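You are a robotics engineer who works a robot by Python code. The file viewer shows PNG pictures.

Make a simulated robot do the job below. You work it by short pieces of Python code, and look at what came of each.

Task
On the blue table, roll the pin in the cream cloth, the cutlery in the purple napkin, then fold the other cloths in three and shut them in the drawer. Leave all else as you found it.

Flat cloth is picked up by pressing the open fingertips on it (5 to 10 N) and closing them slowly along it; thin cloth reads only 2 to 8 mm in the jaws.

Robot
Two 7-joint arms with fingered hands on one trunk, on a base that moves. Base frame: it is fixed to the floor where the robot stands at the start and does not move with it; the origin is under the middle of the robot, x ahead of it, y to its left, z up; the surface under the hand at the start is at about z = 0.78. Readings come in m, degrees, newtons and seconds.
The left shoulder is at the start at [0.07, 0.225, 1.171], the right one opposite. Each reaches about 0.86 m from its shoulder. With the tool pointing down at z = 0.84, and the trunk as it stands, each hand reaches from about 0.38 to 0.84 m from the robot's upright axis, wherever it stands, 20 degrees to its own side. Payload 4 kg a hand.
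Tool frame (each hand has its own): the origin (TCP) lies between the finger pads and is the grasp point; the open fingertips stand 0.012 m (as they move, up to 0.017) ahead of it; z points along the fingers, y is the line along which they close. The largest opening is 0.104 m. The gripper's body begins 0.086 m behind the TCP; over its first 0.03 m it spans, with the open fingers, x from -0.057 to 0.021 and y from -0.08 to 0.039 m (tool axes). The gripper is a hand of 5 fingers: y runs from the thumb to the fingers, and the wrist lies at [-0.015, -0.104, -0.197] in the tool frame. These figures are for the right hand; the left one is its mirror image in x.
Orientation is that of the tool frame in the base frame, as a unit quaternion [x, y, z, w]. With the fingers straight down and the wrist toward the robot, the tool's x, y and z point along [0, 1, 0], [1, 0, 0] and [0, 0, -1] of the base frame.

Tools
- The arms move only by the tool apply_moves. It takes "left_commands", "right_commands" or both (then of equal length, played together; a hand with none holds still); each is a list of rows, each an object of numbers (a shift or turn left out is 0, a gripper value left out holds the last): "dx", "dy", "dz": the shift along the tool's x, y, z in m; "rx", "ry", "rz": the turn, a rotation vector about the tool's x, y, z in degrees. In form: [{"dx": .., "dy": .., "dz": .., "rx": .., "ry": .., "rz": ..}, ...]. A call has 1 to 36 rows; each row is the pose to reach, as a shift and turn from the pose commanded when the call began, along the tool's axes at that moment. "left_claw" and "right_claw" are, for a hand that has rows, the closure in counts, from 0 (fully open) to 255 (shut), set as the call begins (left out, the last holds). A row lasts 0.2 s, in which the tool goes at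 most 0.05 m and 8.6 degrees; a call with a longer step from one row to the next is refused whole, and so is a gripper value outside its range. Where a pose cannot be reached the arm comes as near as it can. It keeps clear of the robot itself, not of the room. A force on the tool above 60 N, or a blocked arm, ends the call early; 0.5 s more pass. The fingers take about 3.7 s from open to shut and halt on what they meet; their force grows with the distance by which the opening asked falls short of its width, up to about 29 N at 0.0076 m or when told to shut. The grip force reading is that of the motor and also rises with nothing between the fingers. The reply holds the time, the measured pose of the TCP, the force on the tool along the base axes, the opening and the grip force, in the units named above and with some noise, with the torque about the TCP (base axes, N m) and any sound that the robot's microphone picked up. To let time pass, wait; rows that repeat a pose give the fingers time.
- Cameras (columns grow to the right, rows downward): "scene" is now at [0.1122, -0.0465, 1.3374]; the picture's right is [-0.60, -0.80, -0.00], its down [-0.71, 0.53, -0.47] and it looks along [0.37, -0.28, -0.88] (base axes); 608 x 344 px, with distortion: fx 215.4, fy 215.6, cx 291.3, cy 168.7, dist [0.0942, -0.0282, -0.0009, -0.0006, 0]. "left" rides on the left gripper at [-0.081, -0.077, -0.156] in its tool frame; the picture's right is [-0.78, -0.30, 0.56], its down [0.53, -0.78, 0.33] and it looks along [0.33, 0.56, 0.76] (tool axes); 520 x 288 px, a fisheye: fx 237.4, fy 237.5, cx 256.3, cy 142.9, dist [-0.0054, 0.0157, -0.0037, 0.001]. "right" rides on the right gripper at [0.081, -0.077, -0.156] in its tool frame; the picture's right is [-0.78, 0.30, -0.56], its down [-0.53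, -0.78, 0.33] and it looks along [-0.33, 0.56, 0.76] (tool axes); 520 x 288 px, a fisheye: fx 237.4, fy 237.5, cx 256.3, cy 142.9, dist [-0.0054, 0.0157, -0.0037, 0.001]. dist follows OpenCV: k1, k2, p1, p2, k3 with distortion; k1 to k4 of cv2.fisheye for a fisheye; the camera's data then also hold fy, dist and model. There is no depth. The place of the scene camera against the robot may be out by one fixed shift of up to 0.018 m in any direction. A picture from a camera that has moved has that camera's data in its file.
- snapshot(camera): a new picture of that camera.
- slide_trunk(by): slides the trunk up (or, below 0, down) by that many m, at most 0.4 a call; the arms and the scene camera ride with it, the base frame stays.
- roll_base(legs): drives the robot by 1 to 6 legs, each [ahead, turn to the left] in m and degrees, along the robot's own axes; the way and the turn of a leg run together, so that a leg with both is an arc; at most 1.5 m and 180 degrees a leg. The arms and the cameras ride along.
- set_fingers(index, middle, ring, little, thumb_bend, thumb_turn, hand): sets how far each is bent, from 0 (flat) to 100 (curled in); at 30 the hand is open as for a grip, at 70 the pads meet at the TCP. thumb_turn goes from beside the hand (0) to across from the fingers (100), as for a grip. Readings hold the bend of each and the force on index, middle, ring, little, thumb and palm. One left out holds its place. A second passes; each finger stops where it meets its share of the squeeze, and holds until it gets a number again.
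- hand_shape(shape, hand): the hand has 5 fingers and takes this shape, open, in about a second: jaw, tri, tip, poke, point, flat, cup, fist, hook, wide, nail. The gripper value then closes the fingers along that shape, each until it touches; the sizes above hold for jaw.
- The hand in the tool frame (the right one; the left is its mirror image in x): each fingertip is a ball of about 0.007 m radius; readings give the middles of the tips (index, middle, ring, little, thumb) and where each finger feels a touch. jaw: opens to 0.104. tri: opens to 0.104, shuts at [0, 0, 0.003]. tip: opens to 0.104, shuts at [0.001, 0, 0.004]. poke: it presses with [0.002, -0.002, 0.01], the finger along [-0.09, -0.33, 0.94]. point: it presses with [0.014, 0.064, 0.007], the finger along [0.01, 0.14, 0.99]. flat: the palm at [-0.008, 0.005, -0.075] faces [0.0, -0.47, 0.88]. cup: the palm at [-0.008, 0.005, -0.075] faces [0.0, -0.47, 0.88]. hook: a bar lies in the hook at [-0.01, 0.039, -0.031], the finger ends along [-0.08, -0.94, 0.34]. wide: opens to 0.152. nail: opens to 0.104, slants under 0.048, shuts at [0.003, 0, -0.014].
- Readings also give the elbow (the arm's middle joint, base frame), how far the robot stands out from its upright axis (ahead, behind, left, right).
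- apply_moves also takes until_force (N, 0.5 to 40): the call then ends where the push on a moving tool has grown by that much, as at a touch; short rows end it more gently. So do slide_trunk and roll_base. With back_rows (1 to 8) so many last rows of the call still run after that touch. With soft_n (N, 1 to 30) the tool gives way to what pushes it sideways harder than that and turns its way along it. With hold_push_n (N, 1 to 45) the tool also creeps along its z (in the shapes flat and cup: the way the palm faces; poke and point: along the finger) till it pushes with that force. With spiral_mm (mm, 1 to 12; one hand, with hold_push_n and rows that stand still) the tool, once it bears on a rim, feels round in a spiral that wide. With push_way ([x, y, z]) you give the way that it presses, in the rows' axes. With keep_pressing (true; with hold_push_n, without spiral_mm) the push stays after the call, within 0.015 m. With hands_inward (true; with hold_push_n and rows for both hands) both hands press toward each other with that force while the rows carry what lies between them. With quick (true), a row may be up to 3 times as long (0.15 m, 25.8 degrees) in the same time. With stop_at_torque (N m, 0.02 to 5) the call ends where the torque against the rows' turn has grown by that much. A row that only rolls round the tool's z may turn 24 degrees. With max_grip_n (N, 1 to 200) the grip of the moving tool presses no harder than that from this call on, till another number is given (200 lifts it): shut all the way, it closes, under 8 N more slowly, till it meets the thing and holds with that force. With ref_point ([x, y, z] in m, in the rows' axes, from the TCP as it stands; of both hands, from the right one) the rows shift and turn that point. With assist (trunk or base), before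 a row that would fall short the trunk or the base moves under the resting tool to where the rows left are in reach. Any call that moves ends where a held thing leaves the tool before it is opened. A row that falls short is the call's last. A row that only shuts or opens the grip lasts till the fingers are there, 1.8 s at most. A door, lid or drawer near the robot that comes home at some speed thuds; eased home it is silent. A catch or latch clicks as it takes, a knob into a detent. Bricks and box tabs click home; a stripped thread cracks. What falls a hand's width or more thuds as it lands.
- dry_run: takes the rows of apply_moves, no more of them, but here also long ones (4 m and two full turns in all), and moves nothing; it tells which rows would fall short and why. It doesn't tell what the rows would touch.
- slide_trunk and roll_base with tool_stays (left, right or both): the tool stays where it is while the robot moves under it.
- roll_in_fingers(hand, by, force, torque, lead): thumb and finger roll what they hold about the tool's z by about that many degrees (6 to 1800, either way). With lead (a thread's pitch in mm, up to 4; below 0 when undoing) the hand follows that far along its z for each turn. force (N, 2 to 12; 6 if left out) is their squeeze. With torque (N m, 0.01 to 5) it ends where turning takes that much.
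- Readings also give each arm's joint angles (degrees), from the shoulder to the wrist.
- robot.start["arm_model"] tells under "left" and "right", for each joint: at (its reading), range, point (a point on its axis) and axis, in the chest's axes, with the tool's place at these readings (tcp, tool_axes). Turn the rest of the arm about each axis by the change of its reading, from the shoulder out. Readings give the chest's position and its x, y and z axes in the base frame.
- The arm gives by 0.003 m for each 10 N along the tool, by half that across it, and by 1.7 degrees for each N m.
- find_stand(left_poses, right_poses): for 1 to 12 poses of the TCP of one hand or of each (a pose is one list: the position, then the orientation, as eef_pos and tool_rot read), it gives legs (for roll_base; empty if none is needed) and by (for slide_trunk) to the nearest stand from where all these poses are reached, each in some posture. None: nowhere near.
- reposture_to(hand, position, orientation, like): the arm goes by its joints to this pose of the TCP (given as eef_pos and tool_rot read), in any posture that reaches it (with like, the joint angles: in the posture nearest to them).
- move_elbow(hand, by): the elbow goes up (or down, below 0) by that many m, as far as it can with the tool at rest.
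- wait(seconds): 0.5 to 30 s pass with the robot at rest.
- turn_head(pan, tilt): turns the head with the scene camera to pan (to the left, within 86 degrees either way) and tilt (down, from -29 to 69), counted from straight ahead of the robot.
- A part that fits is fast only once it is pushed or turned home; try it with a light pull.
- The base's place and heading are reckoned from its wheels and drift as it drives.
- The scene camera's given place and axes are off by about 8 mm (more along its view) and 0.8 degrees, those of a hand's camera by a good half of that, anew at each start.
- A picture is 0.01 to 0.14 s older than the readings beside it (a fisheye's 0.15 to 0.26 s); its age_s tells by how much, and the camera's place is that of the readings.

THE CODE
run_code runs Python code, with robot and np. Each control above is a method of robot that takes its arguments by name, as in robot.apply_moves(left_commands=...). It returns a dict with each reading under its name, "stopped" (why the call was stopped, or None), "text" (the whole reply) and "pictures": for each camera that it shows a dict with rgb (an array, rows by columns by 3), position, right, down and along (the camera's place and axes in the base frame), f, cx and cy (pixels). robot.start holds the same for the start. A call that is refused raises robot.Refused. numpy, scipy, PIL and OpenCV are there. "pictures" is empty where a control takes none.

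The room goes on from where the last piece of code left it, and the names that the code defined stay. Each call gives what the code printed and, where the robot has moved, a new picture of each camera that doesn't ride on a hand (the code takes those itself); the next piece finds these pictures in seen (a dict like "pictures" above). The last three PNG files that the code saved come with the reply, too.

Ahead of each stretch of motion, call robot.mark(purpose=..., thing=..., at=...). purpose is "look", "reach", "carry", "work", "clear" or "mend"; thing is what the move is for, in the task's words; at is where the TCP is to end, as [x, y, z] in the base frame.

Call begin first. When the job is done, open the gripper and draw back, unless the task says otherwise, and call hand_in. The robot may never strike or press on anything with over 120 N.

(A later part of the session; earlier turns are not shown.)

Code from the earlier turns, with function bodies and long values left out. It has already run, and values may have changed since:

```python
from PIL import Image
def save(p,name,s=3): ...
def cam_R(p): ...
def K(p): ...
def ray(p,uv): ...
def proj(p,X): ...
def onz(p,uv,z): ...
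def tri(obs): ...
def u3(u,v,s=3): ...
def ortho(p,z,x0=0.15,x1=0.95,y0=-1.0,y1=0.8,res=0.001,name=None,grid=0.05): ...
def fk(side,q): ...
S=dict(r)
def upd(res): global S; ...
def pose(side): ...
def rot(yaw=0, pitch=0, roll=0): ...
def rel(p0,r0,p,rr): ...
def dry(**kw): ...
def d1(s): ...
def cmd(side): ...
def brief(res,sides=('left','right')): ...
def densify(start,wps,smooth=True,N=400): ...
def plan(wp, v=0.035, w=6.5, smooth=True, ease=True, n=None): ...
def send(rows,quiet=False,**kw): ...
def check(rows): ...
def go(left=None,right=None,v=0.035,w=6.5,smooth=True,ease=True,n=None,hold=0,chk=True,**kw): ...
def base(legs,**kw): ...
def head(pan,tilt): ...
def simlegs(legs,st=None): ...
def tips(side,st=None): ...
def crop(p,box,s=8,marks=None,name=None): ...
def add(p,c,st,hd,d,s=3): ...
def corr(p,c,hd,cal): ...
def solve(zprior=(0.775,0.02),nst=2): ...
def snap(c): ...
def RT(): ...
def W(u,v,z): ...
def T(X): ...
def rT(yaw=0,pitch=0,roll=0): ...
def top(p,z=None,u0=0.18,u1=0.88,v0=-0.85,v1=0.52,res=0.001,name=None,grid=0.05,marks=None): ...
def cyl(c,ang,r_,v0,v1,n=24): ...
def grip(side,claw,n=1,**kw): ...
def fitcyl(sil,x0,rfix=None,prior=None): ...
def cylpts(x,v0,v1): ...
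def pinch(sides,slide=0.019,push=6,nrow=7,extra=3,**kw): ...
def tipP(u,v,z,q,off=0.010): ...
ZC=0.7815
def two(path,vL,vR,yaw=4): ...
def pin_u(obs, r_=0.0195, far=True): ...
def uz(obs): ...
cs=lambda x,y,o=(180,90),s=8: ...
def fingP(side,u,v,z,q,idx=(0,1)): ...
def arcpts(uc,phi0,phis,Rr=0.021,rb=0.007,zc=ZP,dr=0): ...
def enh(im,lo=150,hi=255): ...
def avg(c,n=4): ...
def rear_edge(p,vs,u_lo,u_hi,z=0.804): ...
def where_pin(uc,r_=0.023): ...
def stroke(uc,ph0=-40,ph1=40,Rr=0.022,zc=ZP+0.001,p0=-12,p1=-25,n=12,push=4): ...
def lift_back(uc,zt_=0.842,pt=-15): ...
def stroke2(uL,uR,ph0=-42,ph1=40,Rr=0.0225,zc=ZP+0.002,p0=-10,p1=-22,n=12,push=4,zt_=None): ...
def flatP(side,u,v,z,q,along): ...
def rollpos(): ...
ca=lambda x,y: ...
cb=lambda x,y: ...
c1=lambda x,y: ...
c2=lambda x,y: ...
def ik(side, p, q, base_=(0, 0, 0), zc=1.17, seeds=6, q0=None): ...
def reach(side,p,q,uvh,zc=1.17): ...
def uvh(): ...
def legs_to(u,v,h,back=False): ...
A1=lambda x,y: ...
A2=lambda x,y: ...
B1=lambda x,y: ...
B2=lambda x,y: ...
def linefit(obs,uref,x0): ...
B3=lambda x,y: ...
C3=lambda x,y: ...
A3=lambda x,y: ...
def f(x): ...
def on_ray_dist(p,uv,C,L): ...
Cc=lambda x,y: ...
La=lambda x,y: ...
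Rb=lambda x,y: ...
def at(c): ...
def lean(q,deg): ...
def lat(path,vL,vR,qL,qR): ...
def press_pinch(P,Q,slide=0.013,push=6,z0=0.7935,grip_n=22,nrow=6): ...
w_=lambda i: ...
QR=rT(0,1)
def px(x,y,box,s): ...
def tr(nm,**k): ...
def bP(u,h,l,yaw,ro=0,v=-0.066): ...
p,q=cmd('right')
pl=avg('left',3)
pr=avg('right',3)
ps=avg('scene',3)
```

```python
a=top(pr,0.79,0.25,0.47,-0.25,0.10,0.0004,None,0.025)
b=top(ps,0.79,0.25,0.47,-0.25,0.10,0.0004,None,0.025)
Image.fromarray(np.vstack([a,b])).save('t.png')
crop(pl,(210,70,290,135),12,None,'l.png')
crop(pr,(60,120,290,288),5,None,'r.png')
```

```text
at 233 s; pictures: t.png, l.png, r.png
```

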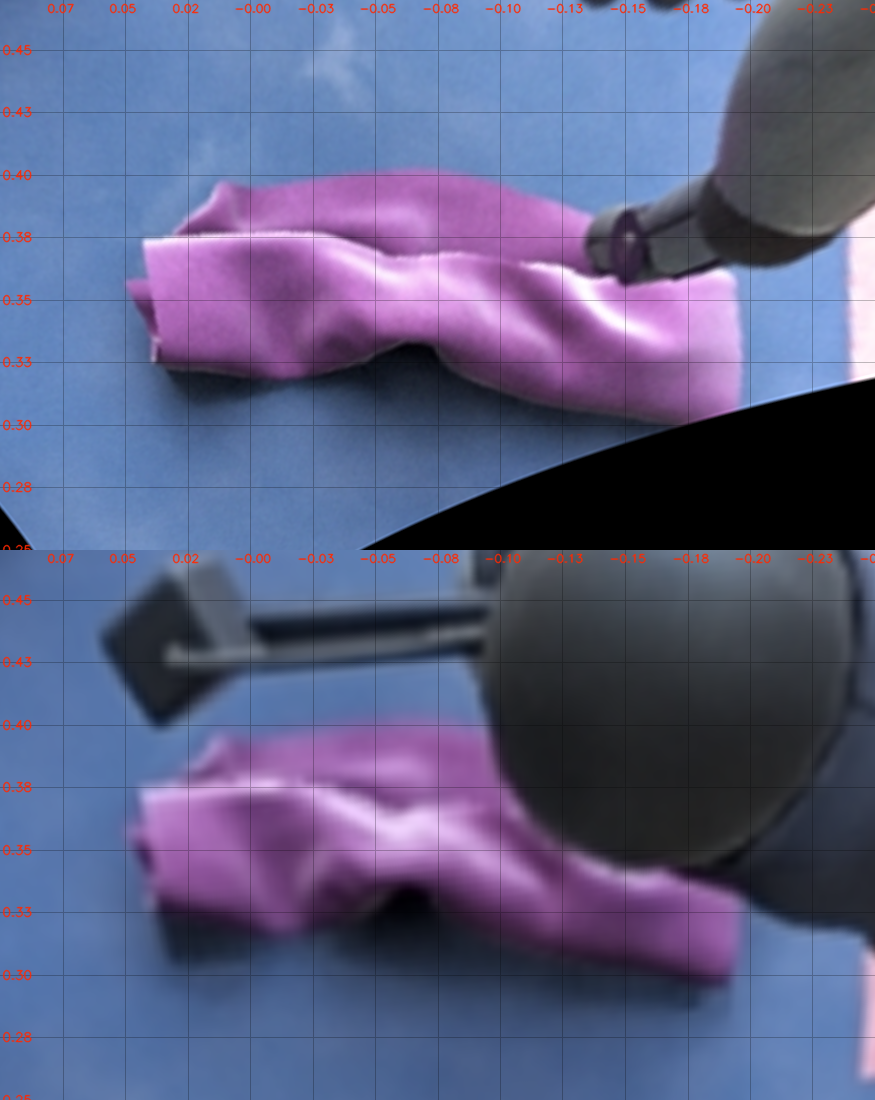

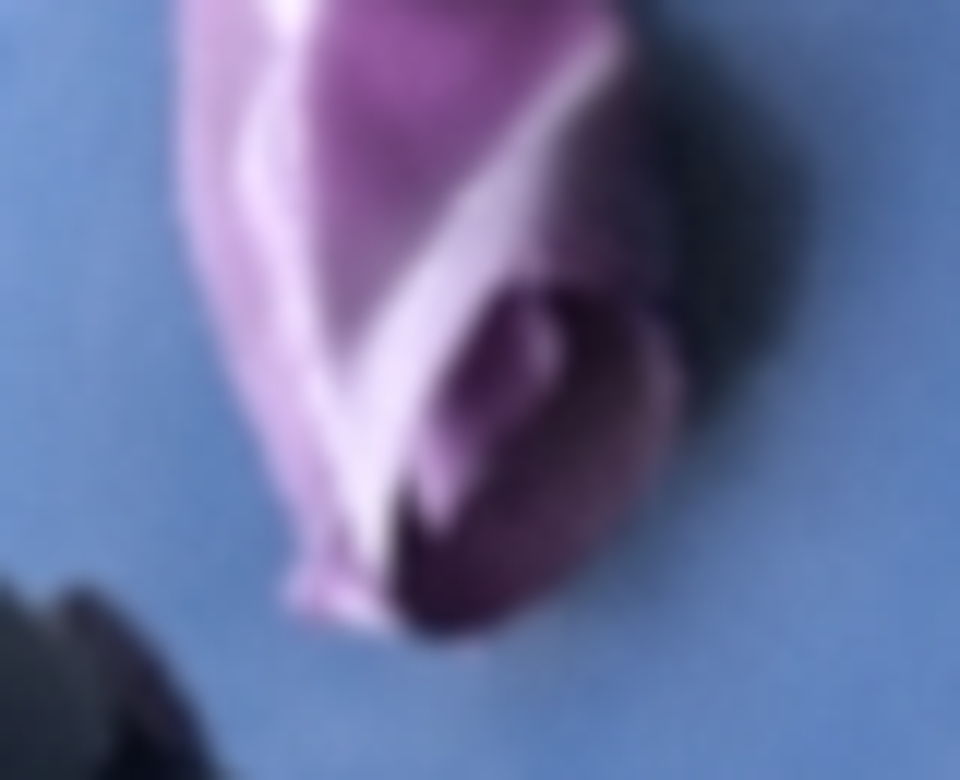

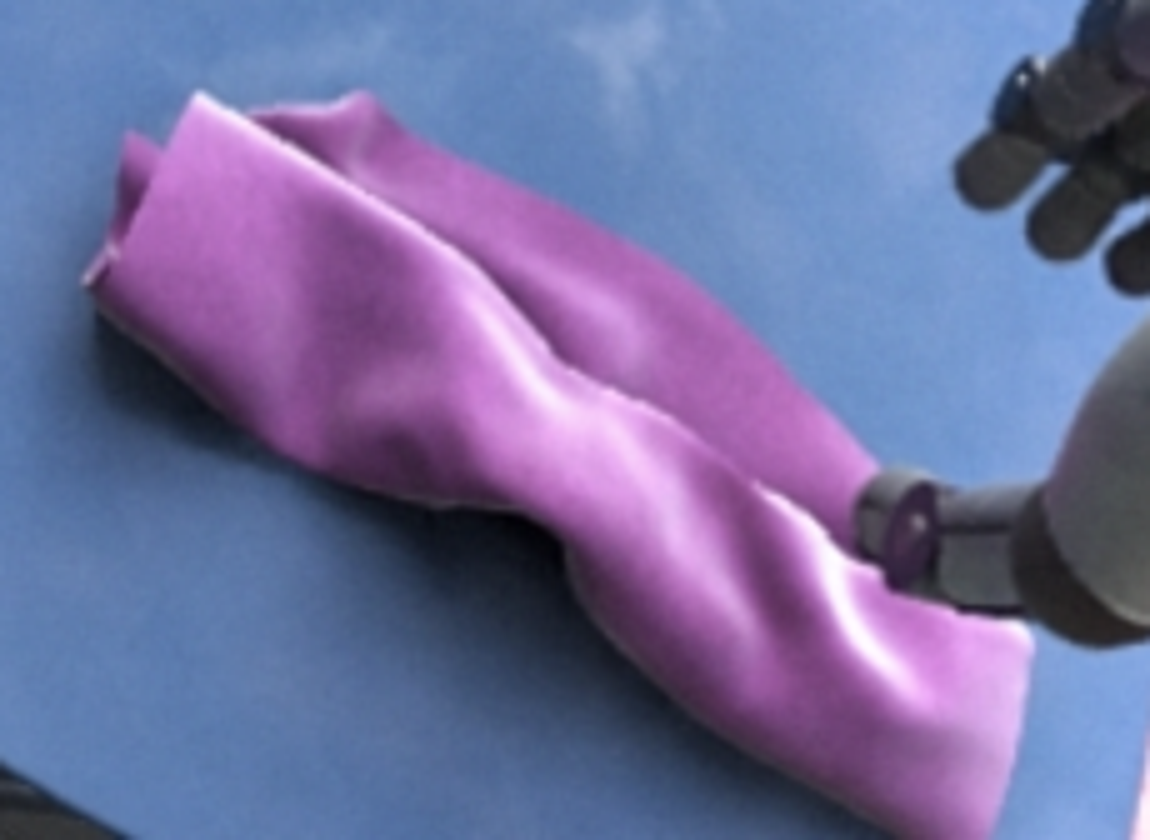

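```python
print({k:v for k,v in S.items() if k not in('pictures','text')})
print(uvh())
crop(pl,(330,0,520,200),5,None,'l.png')
crop(ps,(330,70,608,300),4,None,'s.png')
```

```text
{'stopped': None, 'time_s': 232.8, 'left_eef_pos': [0.3014, 0.2077, 0.8479], 'left_tool_rot': [0.979, 0.1, 0.175, 0.003], 'left_wrist_force': [-1.1, 0.8, 1.4], 'left_moment': [0.33, -0.05, -0.03], 'left_opening': 0.0304, 'left_grasp_force': 0.1, 'left_shape': 'tip', 'left_bend': [58.0, 93.0, 95.0, 96.0, 58.0, 100.0], 'left_finger forces': [0.0, 0.0, 0.0, 0.0, 0.1, 0.0], 'left_fingertips': [[-0.0005, 0.0225, 0.004], [0.0096, -0.0039, -0.0474], [0.0252, -0.0066, -0.0548], [0.0374, -0.0078, -0.0618], [0.0001, -0.0231, 0.0026]], 'left_joint angles': [57.6, 79.4, -83.1, 125.2, 90.5, -32.6, -58.7], 'left_elbow': [-0.012, 0.48, 1.13], 'right_eef_pos': [0.3804, -0.0433, 0.8851], 'right_tool_rot': [0.649, 0.759, 0.043, 0.036], 'right_wrist_force': [-0.2, -0.8, -0.1], 'right_moment': [0.05, 0.13, -0.01], 'right_opening': 0.0463, 'right_grasp_force': 0.0, 'right_shape': 'jaw', 'right_bend': [52.0, 52.0, 52.0, 52.0, 52.0, 100.0], 'right_finger forces': [0.0, 0.0, 0.0, 0.0, 0.0, 0.1], 'right_fingertips': [[0.0062, 0.0311, 0.0038], [-0.0107, 0.0301, 0.0039], [-0.0272, 0.0316, 0.0016], [-0.0422, 0.0325, -0.0124], [0.0001, -0.0319, 0.0032]], 'right_joint angles': [41.7, 21.4, -64.8, 126.7, 7.8, -106.2, 68.7], 'right_elbow': [0.267, -0.361, 0.943], 'trunk travel left (down, up)': [-0.666, 0.274], 'robot x, y, heading': [-0.0708, -0.0823, 9.2], 'stands out': [0.51, 0.27, 0.62, 0.4], 'chest position': [-0.0653, -0.0805, 1.1709], 'chest axes': [[0.9881, 0.1541, 0.0], [-0.1541, 0.9881, -0.0001], [0.0, 0.0001, 1.0]], 'head pan, tilt': [5.1, 58.1], "left joints allow a turn about the tool's z of": [210.0, -10.0], "right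 joints allow a turn about the tool's z of": [10.0, -260.0], 'left_mean force': [-0.86, -0.86, 1.47], 'left_touch': [None, None, None, None, [0.0003, -0.0128, 0.0118]], 'right_mean force': [1.7, -0.64, 5.31], 'stopped in row 7 (left hand)': "the force on the tool changed by as much as was asked; the commanded pose now lies on the row's line, as far along as the tool got", 'right_touch': [None, None, [-0.0266, -0.0062, 0.0006], None, None], 'stopped in row 3 (left hand)': 'the held thing left the tool; the commanded pose is now the measured one', 'stopped in row 4 (right hand)': 'the held thing left the tool; the commanded pose is now the measured one'}
[-0.0824 -0.0706  0.5   ]
at 233 s; pictures: l.png, s.png
```

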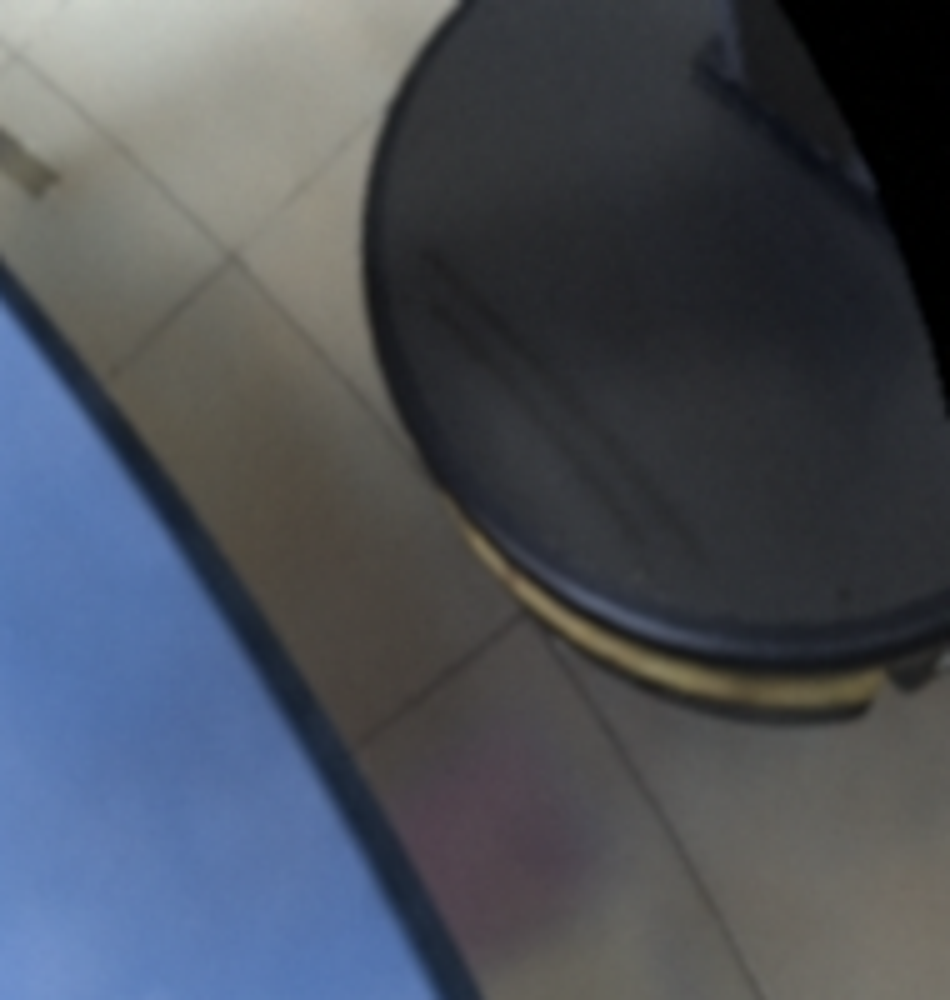

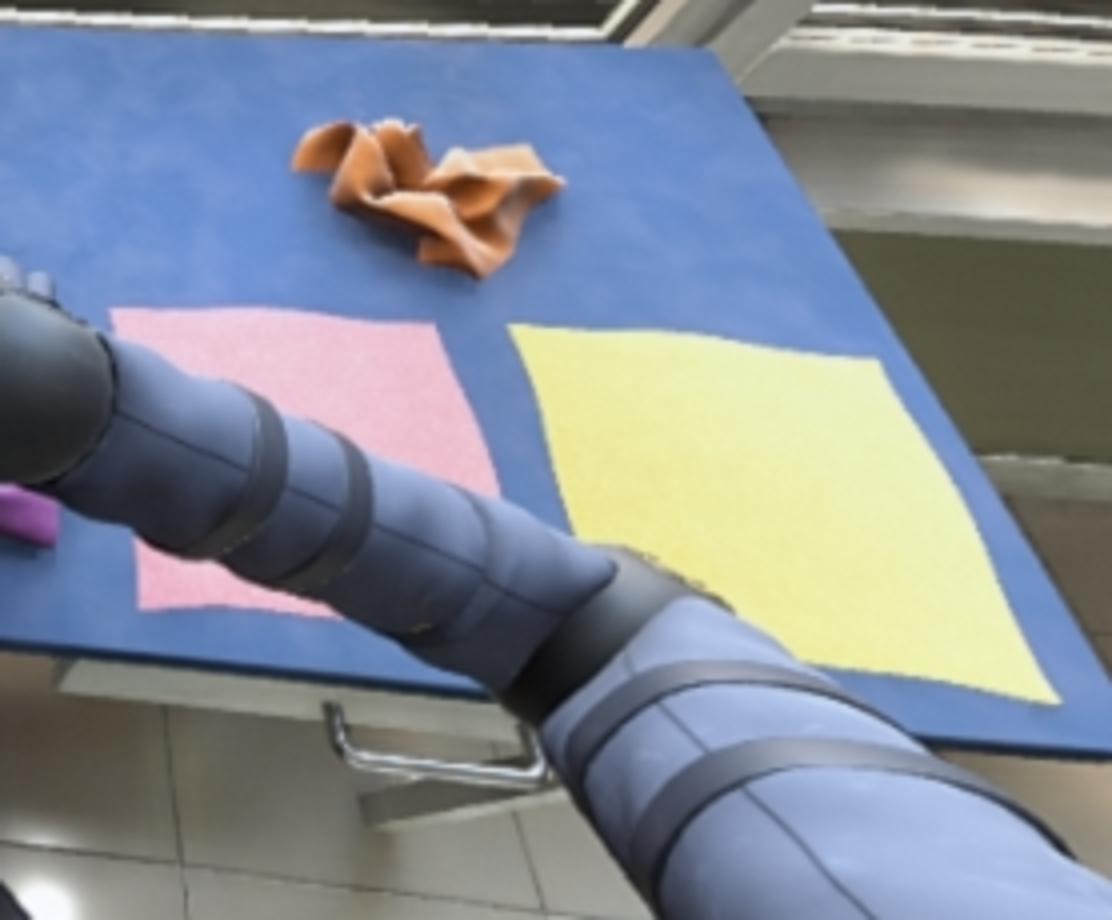

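```python
import linecache
f=lat.__code__.co_filename; print(f)
ks=[k for k in linecache.cache if k[:4]==f[:4]]
print(len(ks),ks[:3],ks[-3:])
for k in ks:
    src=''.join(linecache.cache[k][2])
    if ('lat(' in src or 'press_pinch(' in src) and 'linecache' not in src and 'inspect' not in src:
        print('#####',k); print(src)
Image.fromarray(robot.start['pictures']['scene']['rgb']).resize((1216,688),Image.BICUBIC).save('s0.png')
```

```text
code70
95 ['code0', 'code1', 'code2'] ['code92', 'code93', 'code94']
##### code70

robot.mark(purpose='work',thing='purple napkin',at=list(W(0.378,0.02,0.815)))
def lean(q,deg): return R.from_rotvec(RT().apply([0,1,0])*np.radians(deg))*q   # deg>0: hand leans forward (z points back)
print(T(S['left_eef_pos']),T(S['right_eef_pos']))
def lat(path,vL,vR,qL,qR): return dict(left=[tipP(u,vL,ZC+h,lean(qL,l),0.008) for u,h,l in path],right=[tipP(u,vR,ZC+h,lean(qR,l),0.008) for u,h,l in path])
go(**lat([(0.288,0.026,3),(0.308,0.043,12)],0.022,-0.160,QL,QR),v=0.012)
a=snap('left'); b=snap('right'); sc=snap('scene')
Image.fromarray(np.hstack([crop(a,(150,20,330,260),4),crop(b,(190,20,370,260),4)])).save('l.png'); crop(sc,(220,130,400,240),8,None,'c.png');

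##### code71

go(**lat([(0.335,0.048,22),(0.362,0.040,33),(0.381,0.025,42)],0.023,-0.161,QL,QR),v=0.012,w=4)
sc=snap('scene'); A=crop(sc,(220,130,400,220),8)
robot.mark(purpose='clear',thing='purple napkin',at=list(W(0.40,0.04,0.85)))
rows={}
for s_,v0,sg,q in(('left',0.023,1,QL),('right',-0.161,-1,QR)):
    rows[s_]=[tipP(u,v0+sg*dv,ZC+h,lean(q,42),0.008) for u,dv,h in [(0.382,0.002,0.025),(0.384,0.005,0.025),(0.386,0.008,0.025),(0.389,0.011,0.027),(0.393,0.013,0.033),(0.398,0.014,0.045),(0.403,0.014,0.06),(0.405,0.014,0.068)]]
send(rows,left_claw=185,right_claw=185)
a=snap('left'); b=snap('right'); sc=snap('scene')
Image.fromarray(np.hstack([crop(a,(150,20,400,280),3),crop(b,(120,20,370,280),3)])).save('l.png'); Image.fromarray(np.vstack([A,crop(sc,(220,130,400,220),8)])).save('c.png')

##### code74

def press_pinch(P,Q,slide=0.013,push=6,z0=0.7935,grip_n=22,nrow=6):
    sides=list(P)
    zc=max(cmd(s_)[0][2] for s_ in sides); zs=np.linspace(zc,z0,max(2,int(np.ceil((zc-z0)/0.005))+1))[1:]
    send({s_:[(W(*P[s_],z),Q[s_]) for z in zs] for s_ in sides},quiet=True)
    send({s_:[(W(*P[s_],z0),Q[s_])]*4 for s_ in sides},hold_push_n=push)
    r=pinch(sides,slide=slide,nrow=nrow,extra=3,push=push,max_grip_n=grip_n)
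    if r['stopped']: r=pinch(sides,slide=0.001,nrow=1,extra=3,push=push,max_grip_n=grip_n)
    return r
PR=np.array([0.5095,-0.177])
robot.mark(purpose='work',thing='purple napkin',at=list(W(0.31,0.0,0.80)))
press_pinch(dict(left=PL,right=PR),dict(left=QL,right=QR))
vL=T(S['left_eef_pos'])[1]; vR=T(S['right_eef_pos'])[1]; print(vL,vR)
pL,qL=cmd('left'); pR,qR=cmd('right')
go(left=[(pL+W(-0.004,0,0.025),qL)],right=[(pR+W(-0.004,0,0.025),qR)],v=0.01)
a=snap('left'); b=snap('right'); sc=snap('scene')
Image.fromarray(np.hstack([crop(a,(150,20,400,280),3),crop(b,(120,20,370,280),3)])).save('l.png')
at 233 s; pictures: s0.png
```

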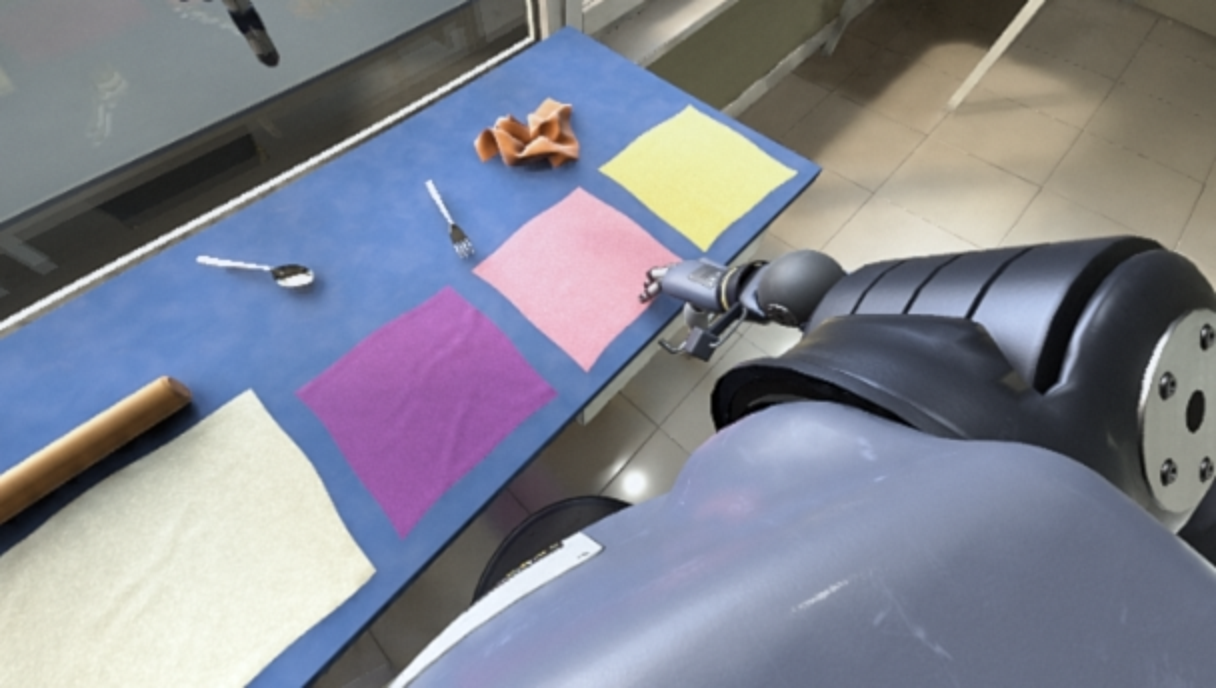

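```python
robot.mark(purpose='reach',thing='pink cloth',at=list(map(float,W(0.275,-0.47,0.80))))
L=legs_to(-0.065,-0.52,0); L[0][1]-=1.0; L[2][1]+=1.0; print(L)
base(L); print(uvh())
ps=avg('scene',5)
top(ps,ZC,0.20,0.86,-0.86,-0.12,0.0007,'t.png',0.05);
```

```text
[[0, -89.27815145102146], [0.44969429694705076, 0], [0, 88.77815145102146]]
t=242.9 stopped=None
 left pos=[0.3851, -0.2335, 0.8481] F=[-1.1, 0.8, 0.0] open=0.0304 grip=0.0 ff=[0.1, 0.0, 0.0, 0.1, 0.0, 0.1]
 right pos=[0.4633, -0.4841, 0.8851] F=[-0.4, -0.7, 0.2] open=0.0463 grip=0.1 ff=[0.1, 0.1, 0.0, 0.0, 0.1, 0.0]
[0.0182, -0.5195, 8.6]
[-0.0606 -0.5163 -0.1   ]
at 243 s; pictures: scene, t.png
```

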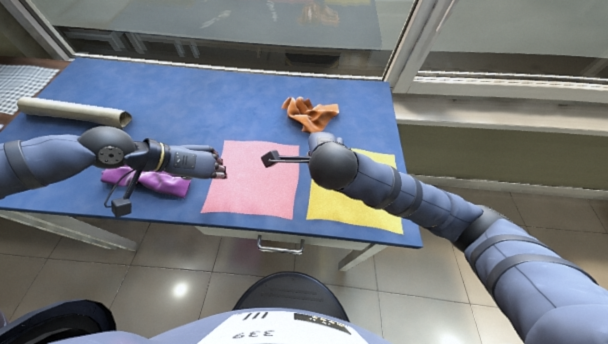

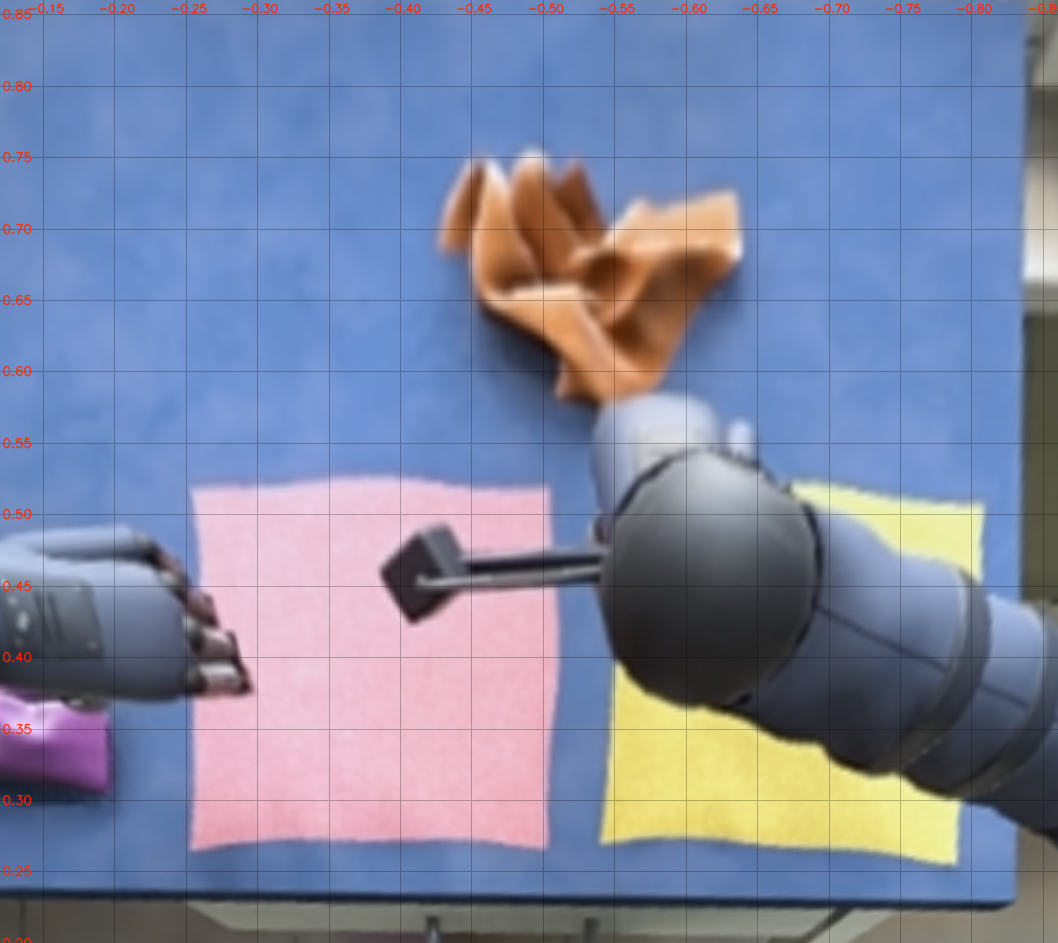

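```python
QL=rT(-87,1.0); QR=rT(90,1.0)
PL=np.array([0.276,-0.282]); PR=np.array([0.276,-0.475])
robot.mark(purpose='reach',thing='pink cloth',at=list(map(float,W(*PR,0.793))))
upd(robot.hand_shape(shape='tip',hand='right'))
go(left=[(W(0.30,-0.282,0.835),lean(QL,-8)),(W(*PL,0.808),QL)],right=[(W(0.32,-0.50,0.85),rT(55,0)),(W(*PR,0.808),QR)],left_claw=180,right_claw=180,v=0.03,max_grip_n=22)
print(S['left_elbow'],S['right_elbow'],S['left_joint angles'],S['right_joint angles'])
def corners(u0,u1,v0,v1,z=0.781,res=0.0003,name='t.png',grid=0.01):
    global a,b
    a=avg('left',2); b=avg('right',2)
    kw=dict(u0=u0,u1=u1,v0=v0,v1=v1,res=res,grid=grid,z=z)
    mk=[T(tips(s_))[i] for s_ in('left','right') for i in(0,4)]; print(np.round(mk,4))
    Image.fromarray(np.vstack([top(a,marks=mk,**kw),top(b,marks=mk,**kw)])).save(name)
corners(0.23,0.37,-0.55,-0.21)
```

```text
t=247.4 stopped=None
 left pos=[0.3151, -0.2372, 0.808] F=[-1.3, 1.1, 1.3] open=0.0319 grip=0.0 ff=[0.0, 0.0, 0.1, 0.0, 0.1, 0.0]
 right pos=[0.3447, -0.4275, 0.8084] F=[1.7, -0.3, 0.4] open=0.0279 grip=0.1 ff=[0.1, 0.1, 0.1, 0.0, 0.0, 0.0]
 NOTE: left joints allow a turn about the tool's z of: [200.0, -30.0] | right joints allow a turn about the tool's z of: [110.0, -190.0]
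[0.075, 0.039, 1.122] [0.365, -0.841, 0.977] [53.9, 78.4, -84.7, 122.3, 101.6, -43.2, -59.4] [48.5, 29.2, -78.3, 118.0, 58.7, -59.8, -8.6]
[[ 0.2765 -0.3056  0.8044]
 [ 0.2745 -0.2591  0.8049]
 [ 0.2755 -0.4531  0.8044]
 [ 0.2765 -0.4984  0.8051]]
at 247 s; pictures: scene, t.png
```

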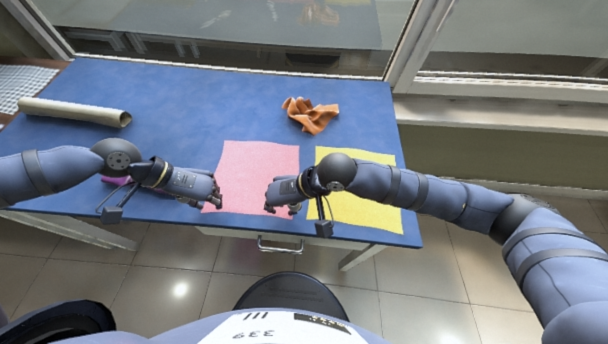

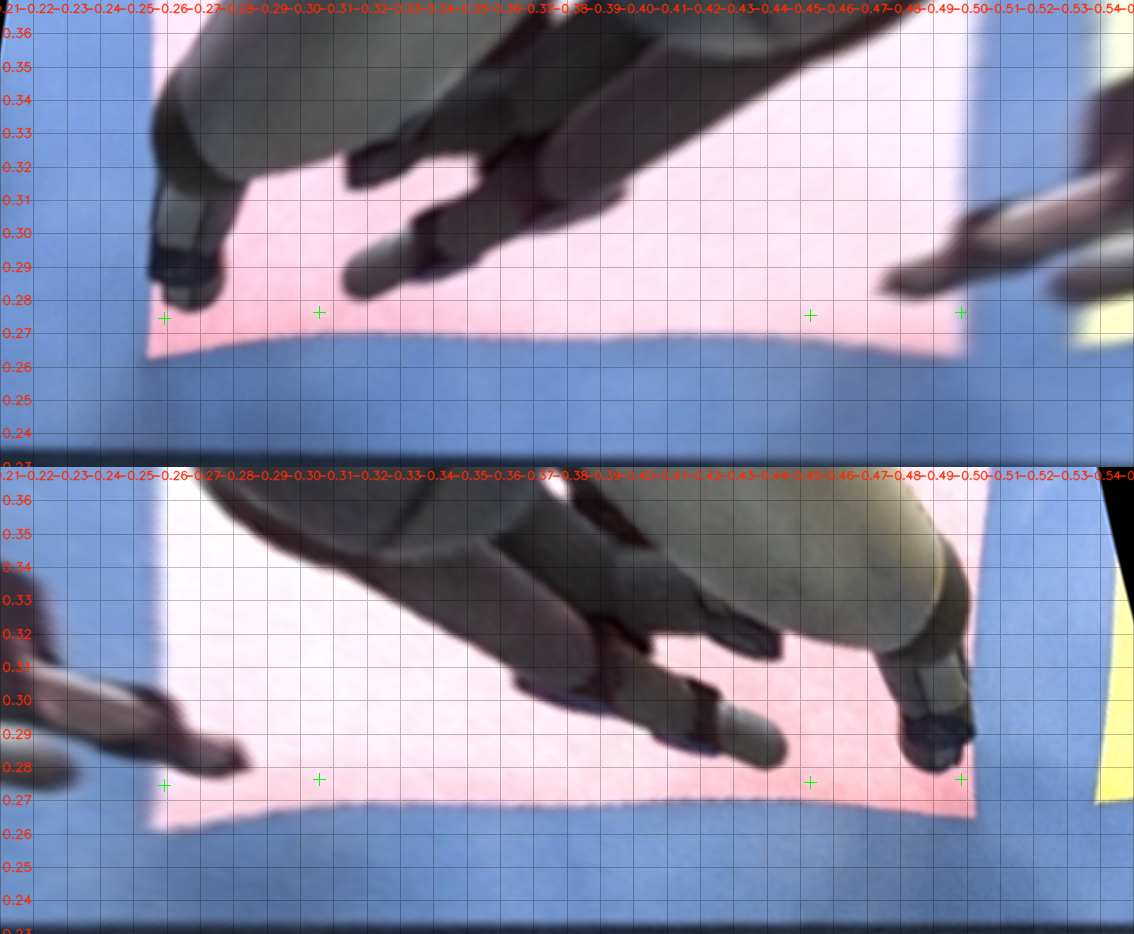

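```python
def press_pinch(P,Q,slide=0.013,push=6,z0=0.7935,grip_n=22,nrow=6,**kw):
    sides=list(P)
    zc=max(cmd(s_)[0][2] for s_ in sides); zs=np.linspace(zc,z0,max(2,int(np.ceil((zc-z0)/0.005))+1))[1:]
    send({s_:[(W(*P[s_],z),Q[s_]) for z in zs] for s_ in sides},quiet=True,**kw)
    send({s_:[(W(*P[s_],z0),Q[s_])]*4 for s_ in sides},hold_push_n=push)
    r=pinch(sides,slide=slide,nrow=nrow,extra=3,push=push,max_grip_n=grip_n)
    if r['stopped']: r=pinch(sides,slide=0.001,nrow=1,extra=3,push=push,max_grip_n=grip_n)
    return r
def hands(box=(130,20,390,280),s=3,name='l.png'):
    global a,b
    a=avg('left',2); b=avg('right',2)
    Image.fromarray(np.hstack([crop(a,box,s),crop(b,(520-box[2],box[1],520-box[0],box[3]),s)])).save(name)
PL=np.array([0.278,-0.282]); PR=np.array([0.278,-0.474])
press_pinch(dict(left=PL,right=PR),dict(left=QL,right=QR),push=7,right_claw=172)
robot.mark(purpose='work',thing='pink cloth',at=list(map(float,W(0.40,-0.467,0.806))))
vL=T(S['left_eef_pos'])[1]; vR=T(S['right_eef_pos'])[1]; print(vL,vR)
go(**lat([(0.288,0.028,4)],vL+0.003,vR-0.003,QL,QR),v=0.01)
hands()
```

```text
t=249.6 stopped=None
 left pos=[0.3173, -0.2376, 0.7927] F=[-0.7, 1.8, 9.5] open=0.0284 grip=0.1 ff=[0.0, 0.0, 0.1, 0.1, 6.0, 0.0]
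 right pos=[0.3466, -0.4264, 0.7921] F=[0.6, -0.2, 5.6] open=0.0344 grip=0.0 ff=[1.2, 0.1, 0.1, 0.0, 0.0, 0.0]
 NOTE: left joints allow a turn about the tool's z of: [200.0, -20.0] | right joints allow a turn about the tool's z of: [110.0, -190.0]
t=251.9 stopped=None
 left pos=[0.3197, -0.2495, 0.7923] F=[-2.5, 1.4, 4.0] open=0.0000 grip=21.9 ff=[0.1, 0.1, 0.0, 0.1, 0.0, 0.1]
 right pos=[0.3442, -0.4127, 0.7923] F=[1.0, -0.4, 6.1] open=0.0000 grip=21.5 ff=[0.0, 0.0, 0.1, 0.0, 0.0, 0.0]
 NOTE: left joints allow a turn about the tool's z of: [200.0, -20.0] | right joints allow a turn about the tool's z of: [110.0, -190.0]
-0.29498730899180253 -0.46001540141503655
t=253.5 stopped=None
 left pos=[0.3294, -0.2452, 0.8168] F=[0.2, 1.7, -0.9] open=0.0000 grip=2.5 ff=[0.0, 0.0, 0.1, 0.0, 0.1, 0.1]
 right pos=[0.3566, -0.4147, 0.8172] F=[0.4, -0.5, -1.0] open=0.0000 grip=2.8 ff=[0.0, 0.0, 0.0, 0.0, 0.1, 0.0]
 NOTE: left joints allow a turn about the tool's z of: [170.0, -170.0] | right joints allow a turn about the tool's z of: [90.0, -180.0]
at 253 s; pictures: scene, l.png
```

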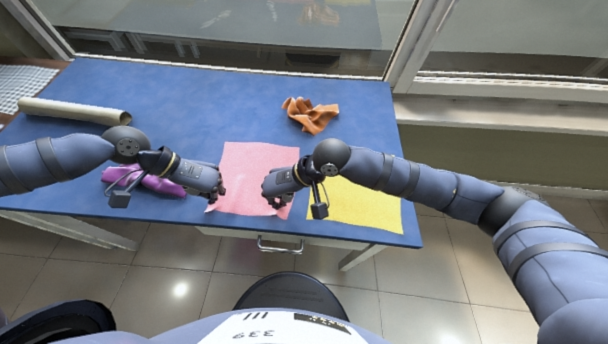

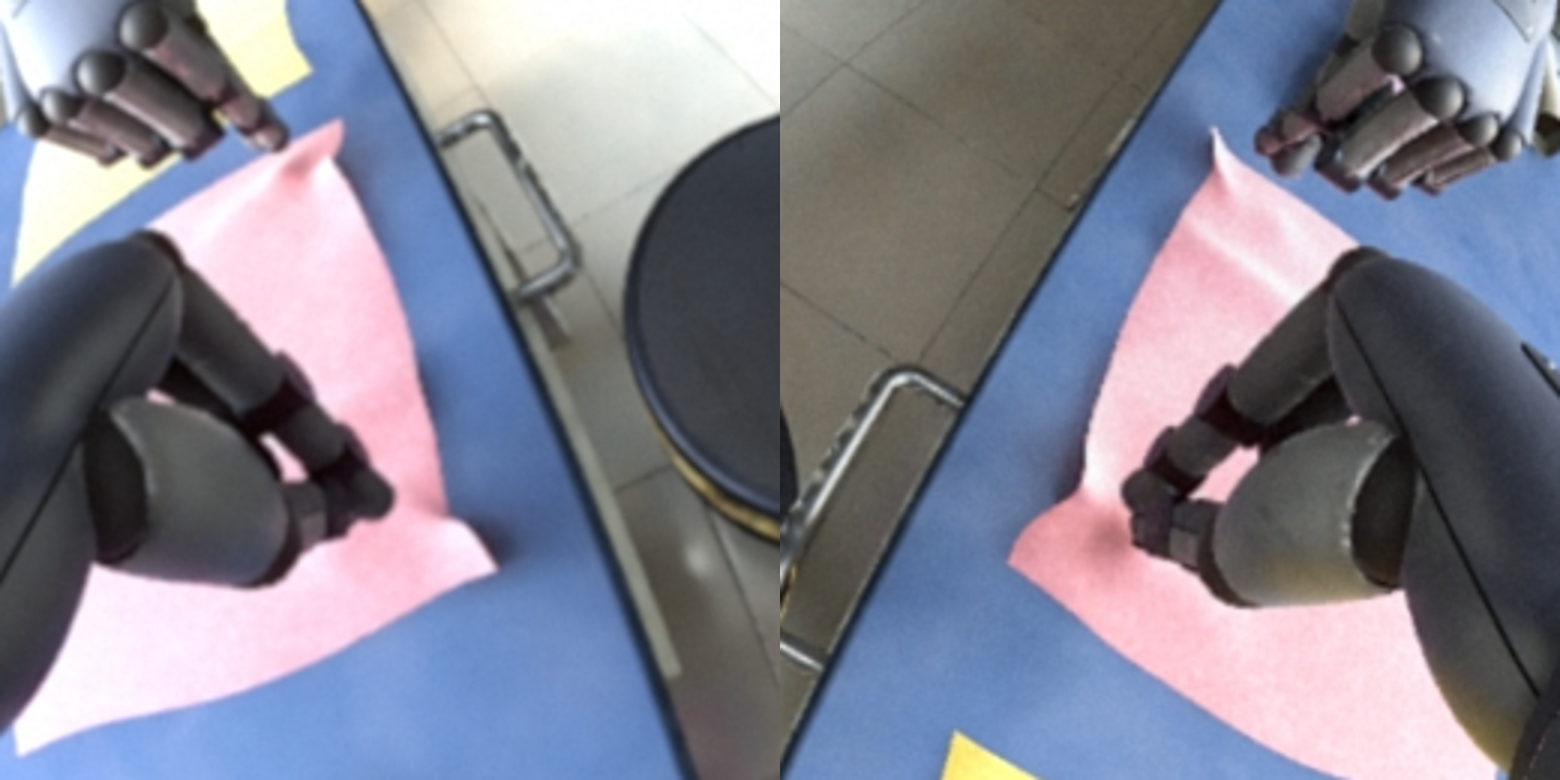

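```python
corners(0.23,0.40,-0.55,-0.21)
for s_ in('left','right'): print(S[s_+'_fingertips'],S[s_+'_joint angles'],S[s_+'_elbow'])
Image.fromarray(np.hstack([crop(a,(220,150,320,240),8),crop(b,(200,150,300,240),8)])).save('l.png')
```

```text
[[ 0.2841 -0.2859  0.8165]
 [ 0.2959 -0.2945  0.8166]
 [ 0.2865 -0.4592  0.8141]
 [ 0.2918 -0.4684  0.8129]]
[[-0.0041, -0.0065, 0.0005], [0.0092, -0.0019, -0.0543], [0.0254, -0.0051, -0.0634], [0.0379, -0.0064, -0.0679], [0.0072, 0.0027, -0.0003]] [55.6, 74.4, -82.7, 119.2, 103.9, -48.8, -56.1] [0.096, 0.035, 1.113]
[[0.003, 0.0046, 0.0034], [-0.0085, -0.002, -0.0606], [-0.0252, -0.004, -0.0678], [-0.037, -0.005, -0.0726], [-0.0023, -0.0046, 0.004]] [50.6, 26.5, -76.5, 112.4, 67.2, -60.8, -11.9] [0.375, -0.825, 0.982]
at 253 s; pictures: t.png, l.png
```

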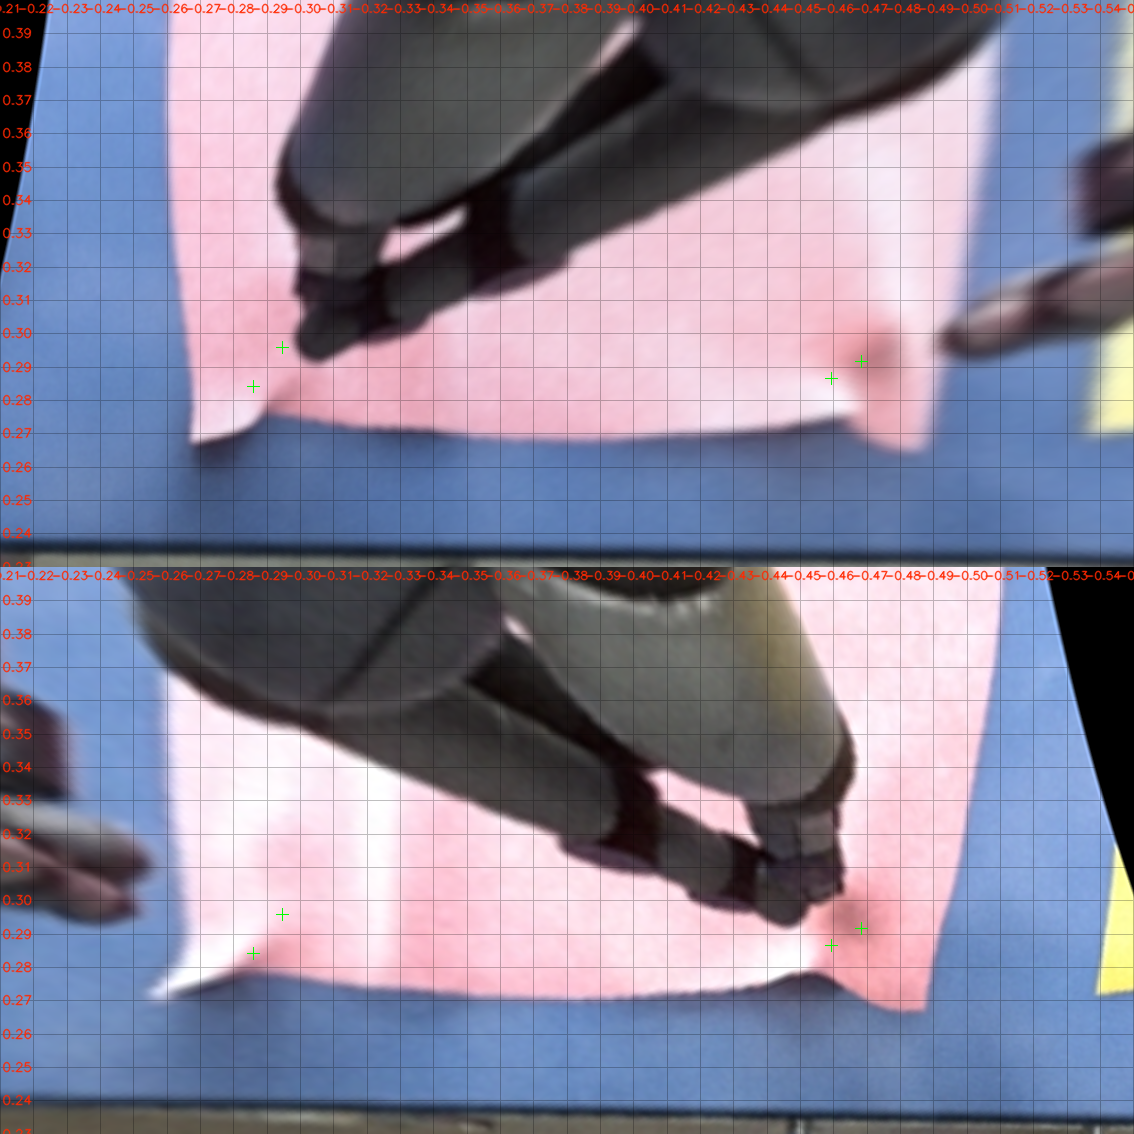

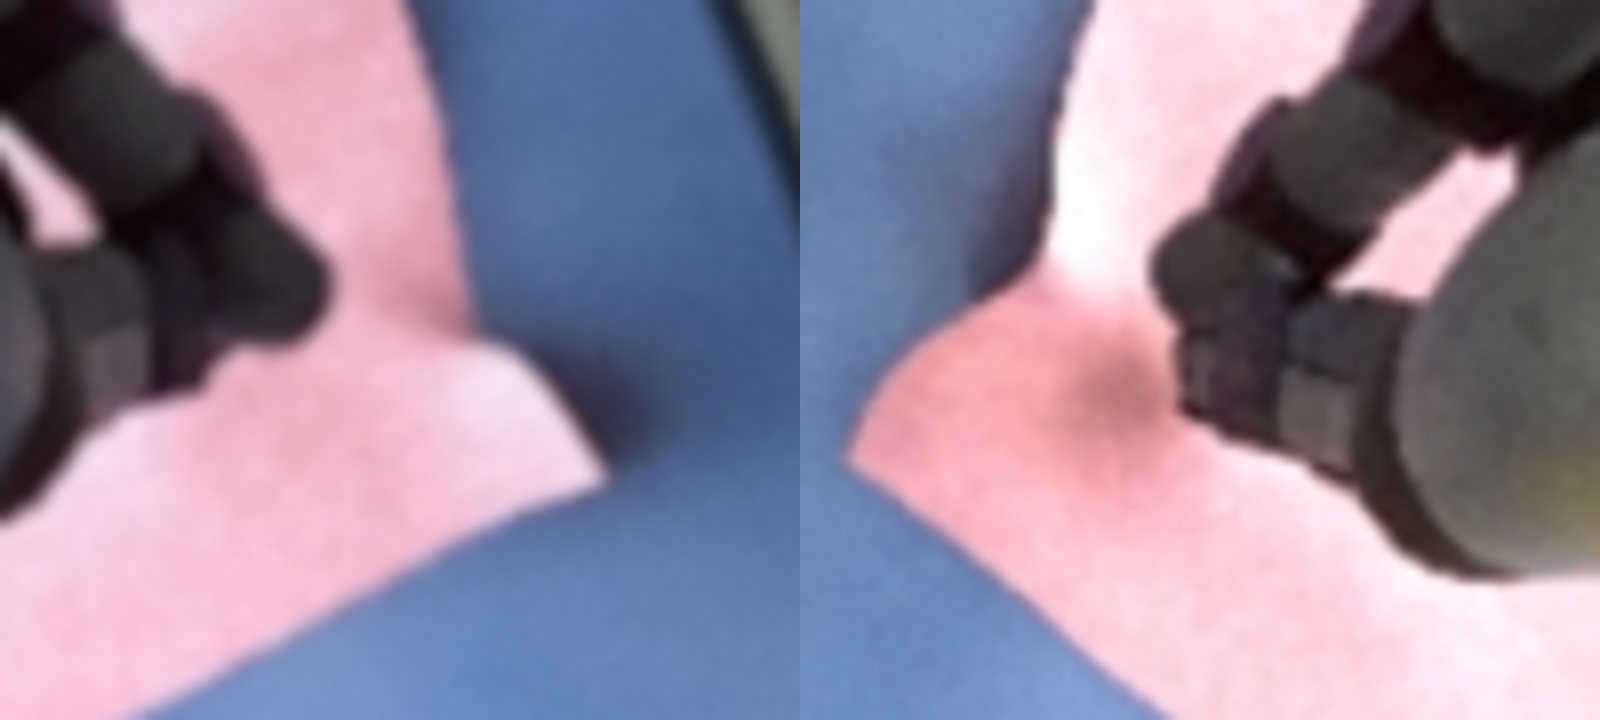

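```python
robot.mark(purpose='mend',thing='pink cloth',at=list(map(float,W(0.286,-0.46,0.793))))
upd(robot.hand_shape(shape='tri',hand='left')); upd(robot.hand_shape(shape='tri',hand='right'))
for s_ in('left','right'): print(S[s_+'_fingertips'],S[s_+'_opening'])
QL=rT(-88,1.0); QR=rT(89,1.0)
PL=np.array([0.286,-0.296]); PR=np.array([0.286,-0.459])
send({'left':[(W(*PL,z),QL) for z in (0.816,0.815,0.814,0.813,0.812,0.811,0.810,0.809,0.808)],'right':[(W(*PR,z),QR) for z in (0.816,0.815,0.814,0.813,0.812,0.811,0.810,0.809,0.808)]},left_claw=165,right_claw=165)
for s_ in('left','right'): print(S[s_+'_fingertips'],S[s_+'_opening'],'\n',np.round(T(tips(s_)),4))
corners(0.23,0.40,-0.55,-0.21); hands()
```

```text
[[-0.0089, 0.0588, 0.0028], [0.0094, 0.059, 0.0042], [0.0254, -0.0072, -0.0554], [0.0372, -0.0081, -0.0611], [0.0002, -0.059, 0.0023]] 0.0965
[[0.0092, 0.0531, 0.0046], [-0.0092, 0.0506, 0.0034], [-0.0252, -0.0076, -0.0555], [-0.0359, -0.0081, -0.0633], [-0.0012, -0.0592, 0.0016]] 0.0929
t=257.6 stopped=None
 left pos=[0.3274, -0.2488, 0.8076] F=[-0.1, 1.0, 0.5] open=0.0383 grip=0.0 ff=[0.0, 0.1, 0.1, 0.0, 0.0, 0.0]
 right pos=[0.3529, -0.4116, 0.8068] F=[-0.1, -0.4, -0.2] open=0.0367 grip=0.0 ff=[0.0, 0.0, 0.0, 0.0, 0.1, 0.0]
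 NOTE: left joints allow a turn about the tool's z of: [200.0, -130.0] | right joints allow a turn about the tool's z of: [100.0, -190.0]
[[-0.0085, 0.0261, 0.0045], [0.0088, 0.0253, 0.0035], [0.0254, -0.0072, -0.0554], [0.0372, -0.0081, -0.0611], [0.0003, -0.0261, 0.0033]] 0.0383 
 [[ 0.2785 -0.3219  0.8035]
 [ 0.2958 -0.3204  0.8044]
 [ 0.3114 -0.2865  0.8628]
 [ 0.3232 -0.2851  0.8684]
 [ 0.2853 -0.2694  0.8039]]
[[0.0087, 0.0245, 0.0037], [-0.0093, 0.0262, 0.0039], [-0.0251, -0.0068, -0.0549], [-0.0375, -0.0085, -0.062], [-0.0003, -0.0259, 0.003]] 0.0367 
 [[ 0.2781 -0.4356  0.8036]
 [ 0.2961 -0.4341  0.8033]
 [ 0.312  -0.4683  0.8614]
 [ 0.3244 -0.4703  0.8684]
 [ 0.2866 -0.4861  0.8033]]
[[ 0.2785 -0.3219  0.8035]
 [ 0.2853 -0.2694  0.8039]
 [ 0.2781 -0.4356  0.8036]
 [ 0.2866 -0.4861  0.8033]]
at 258 s; pictures: scene, t.png, l.png
```

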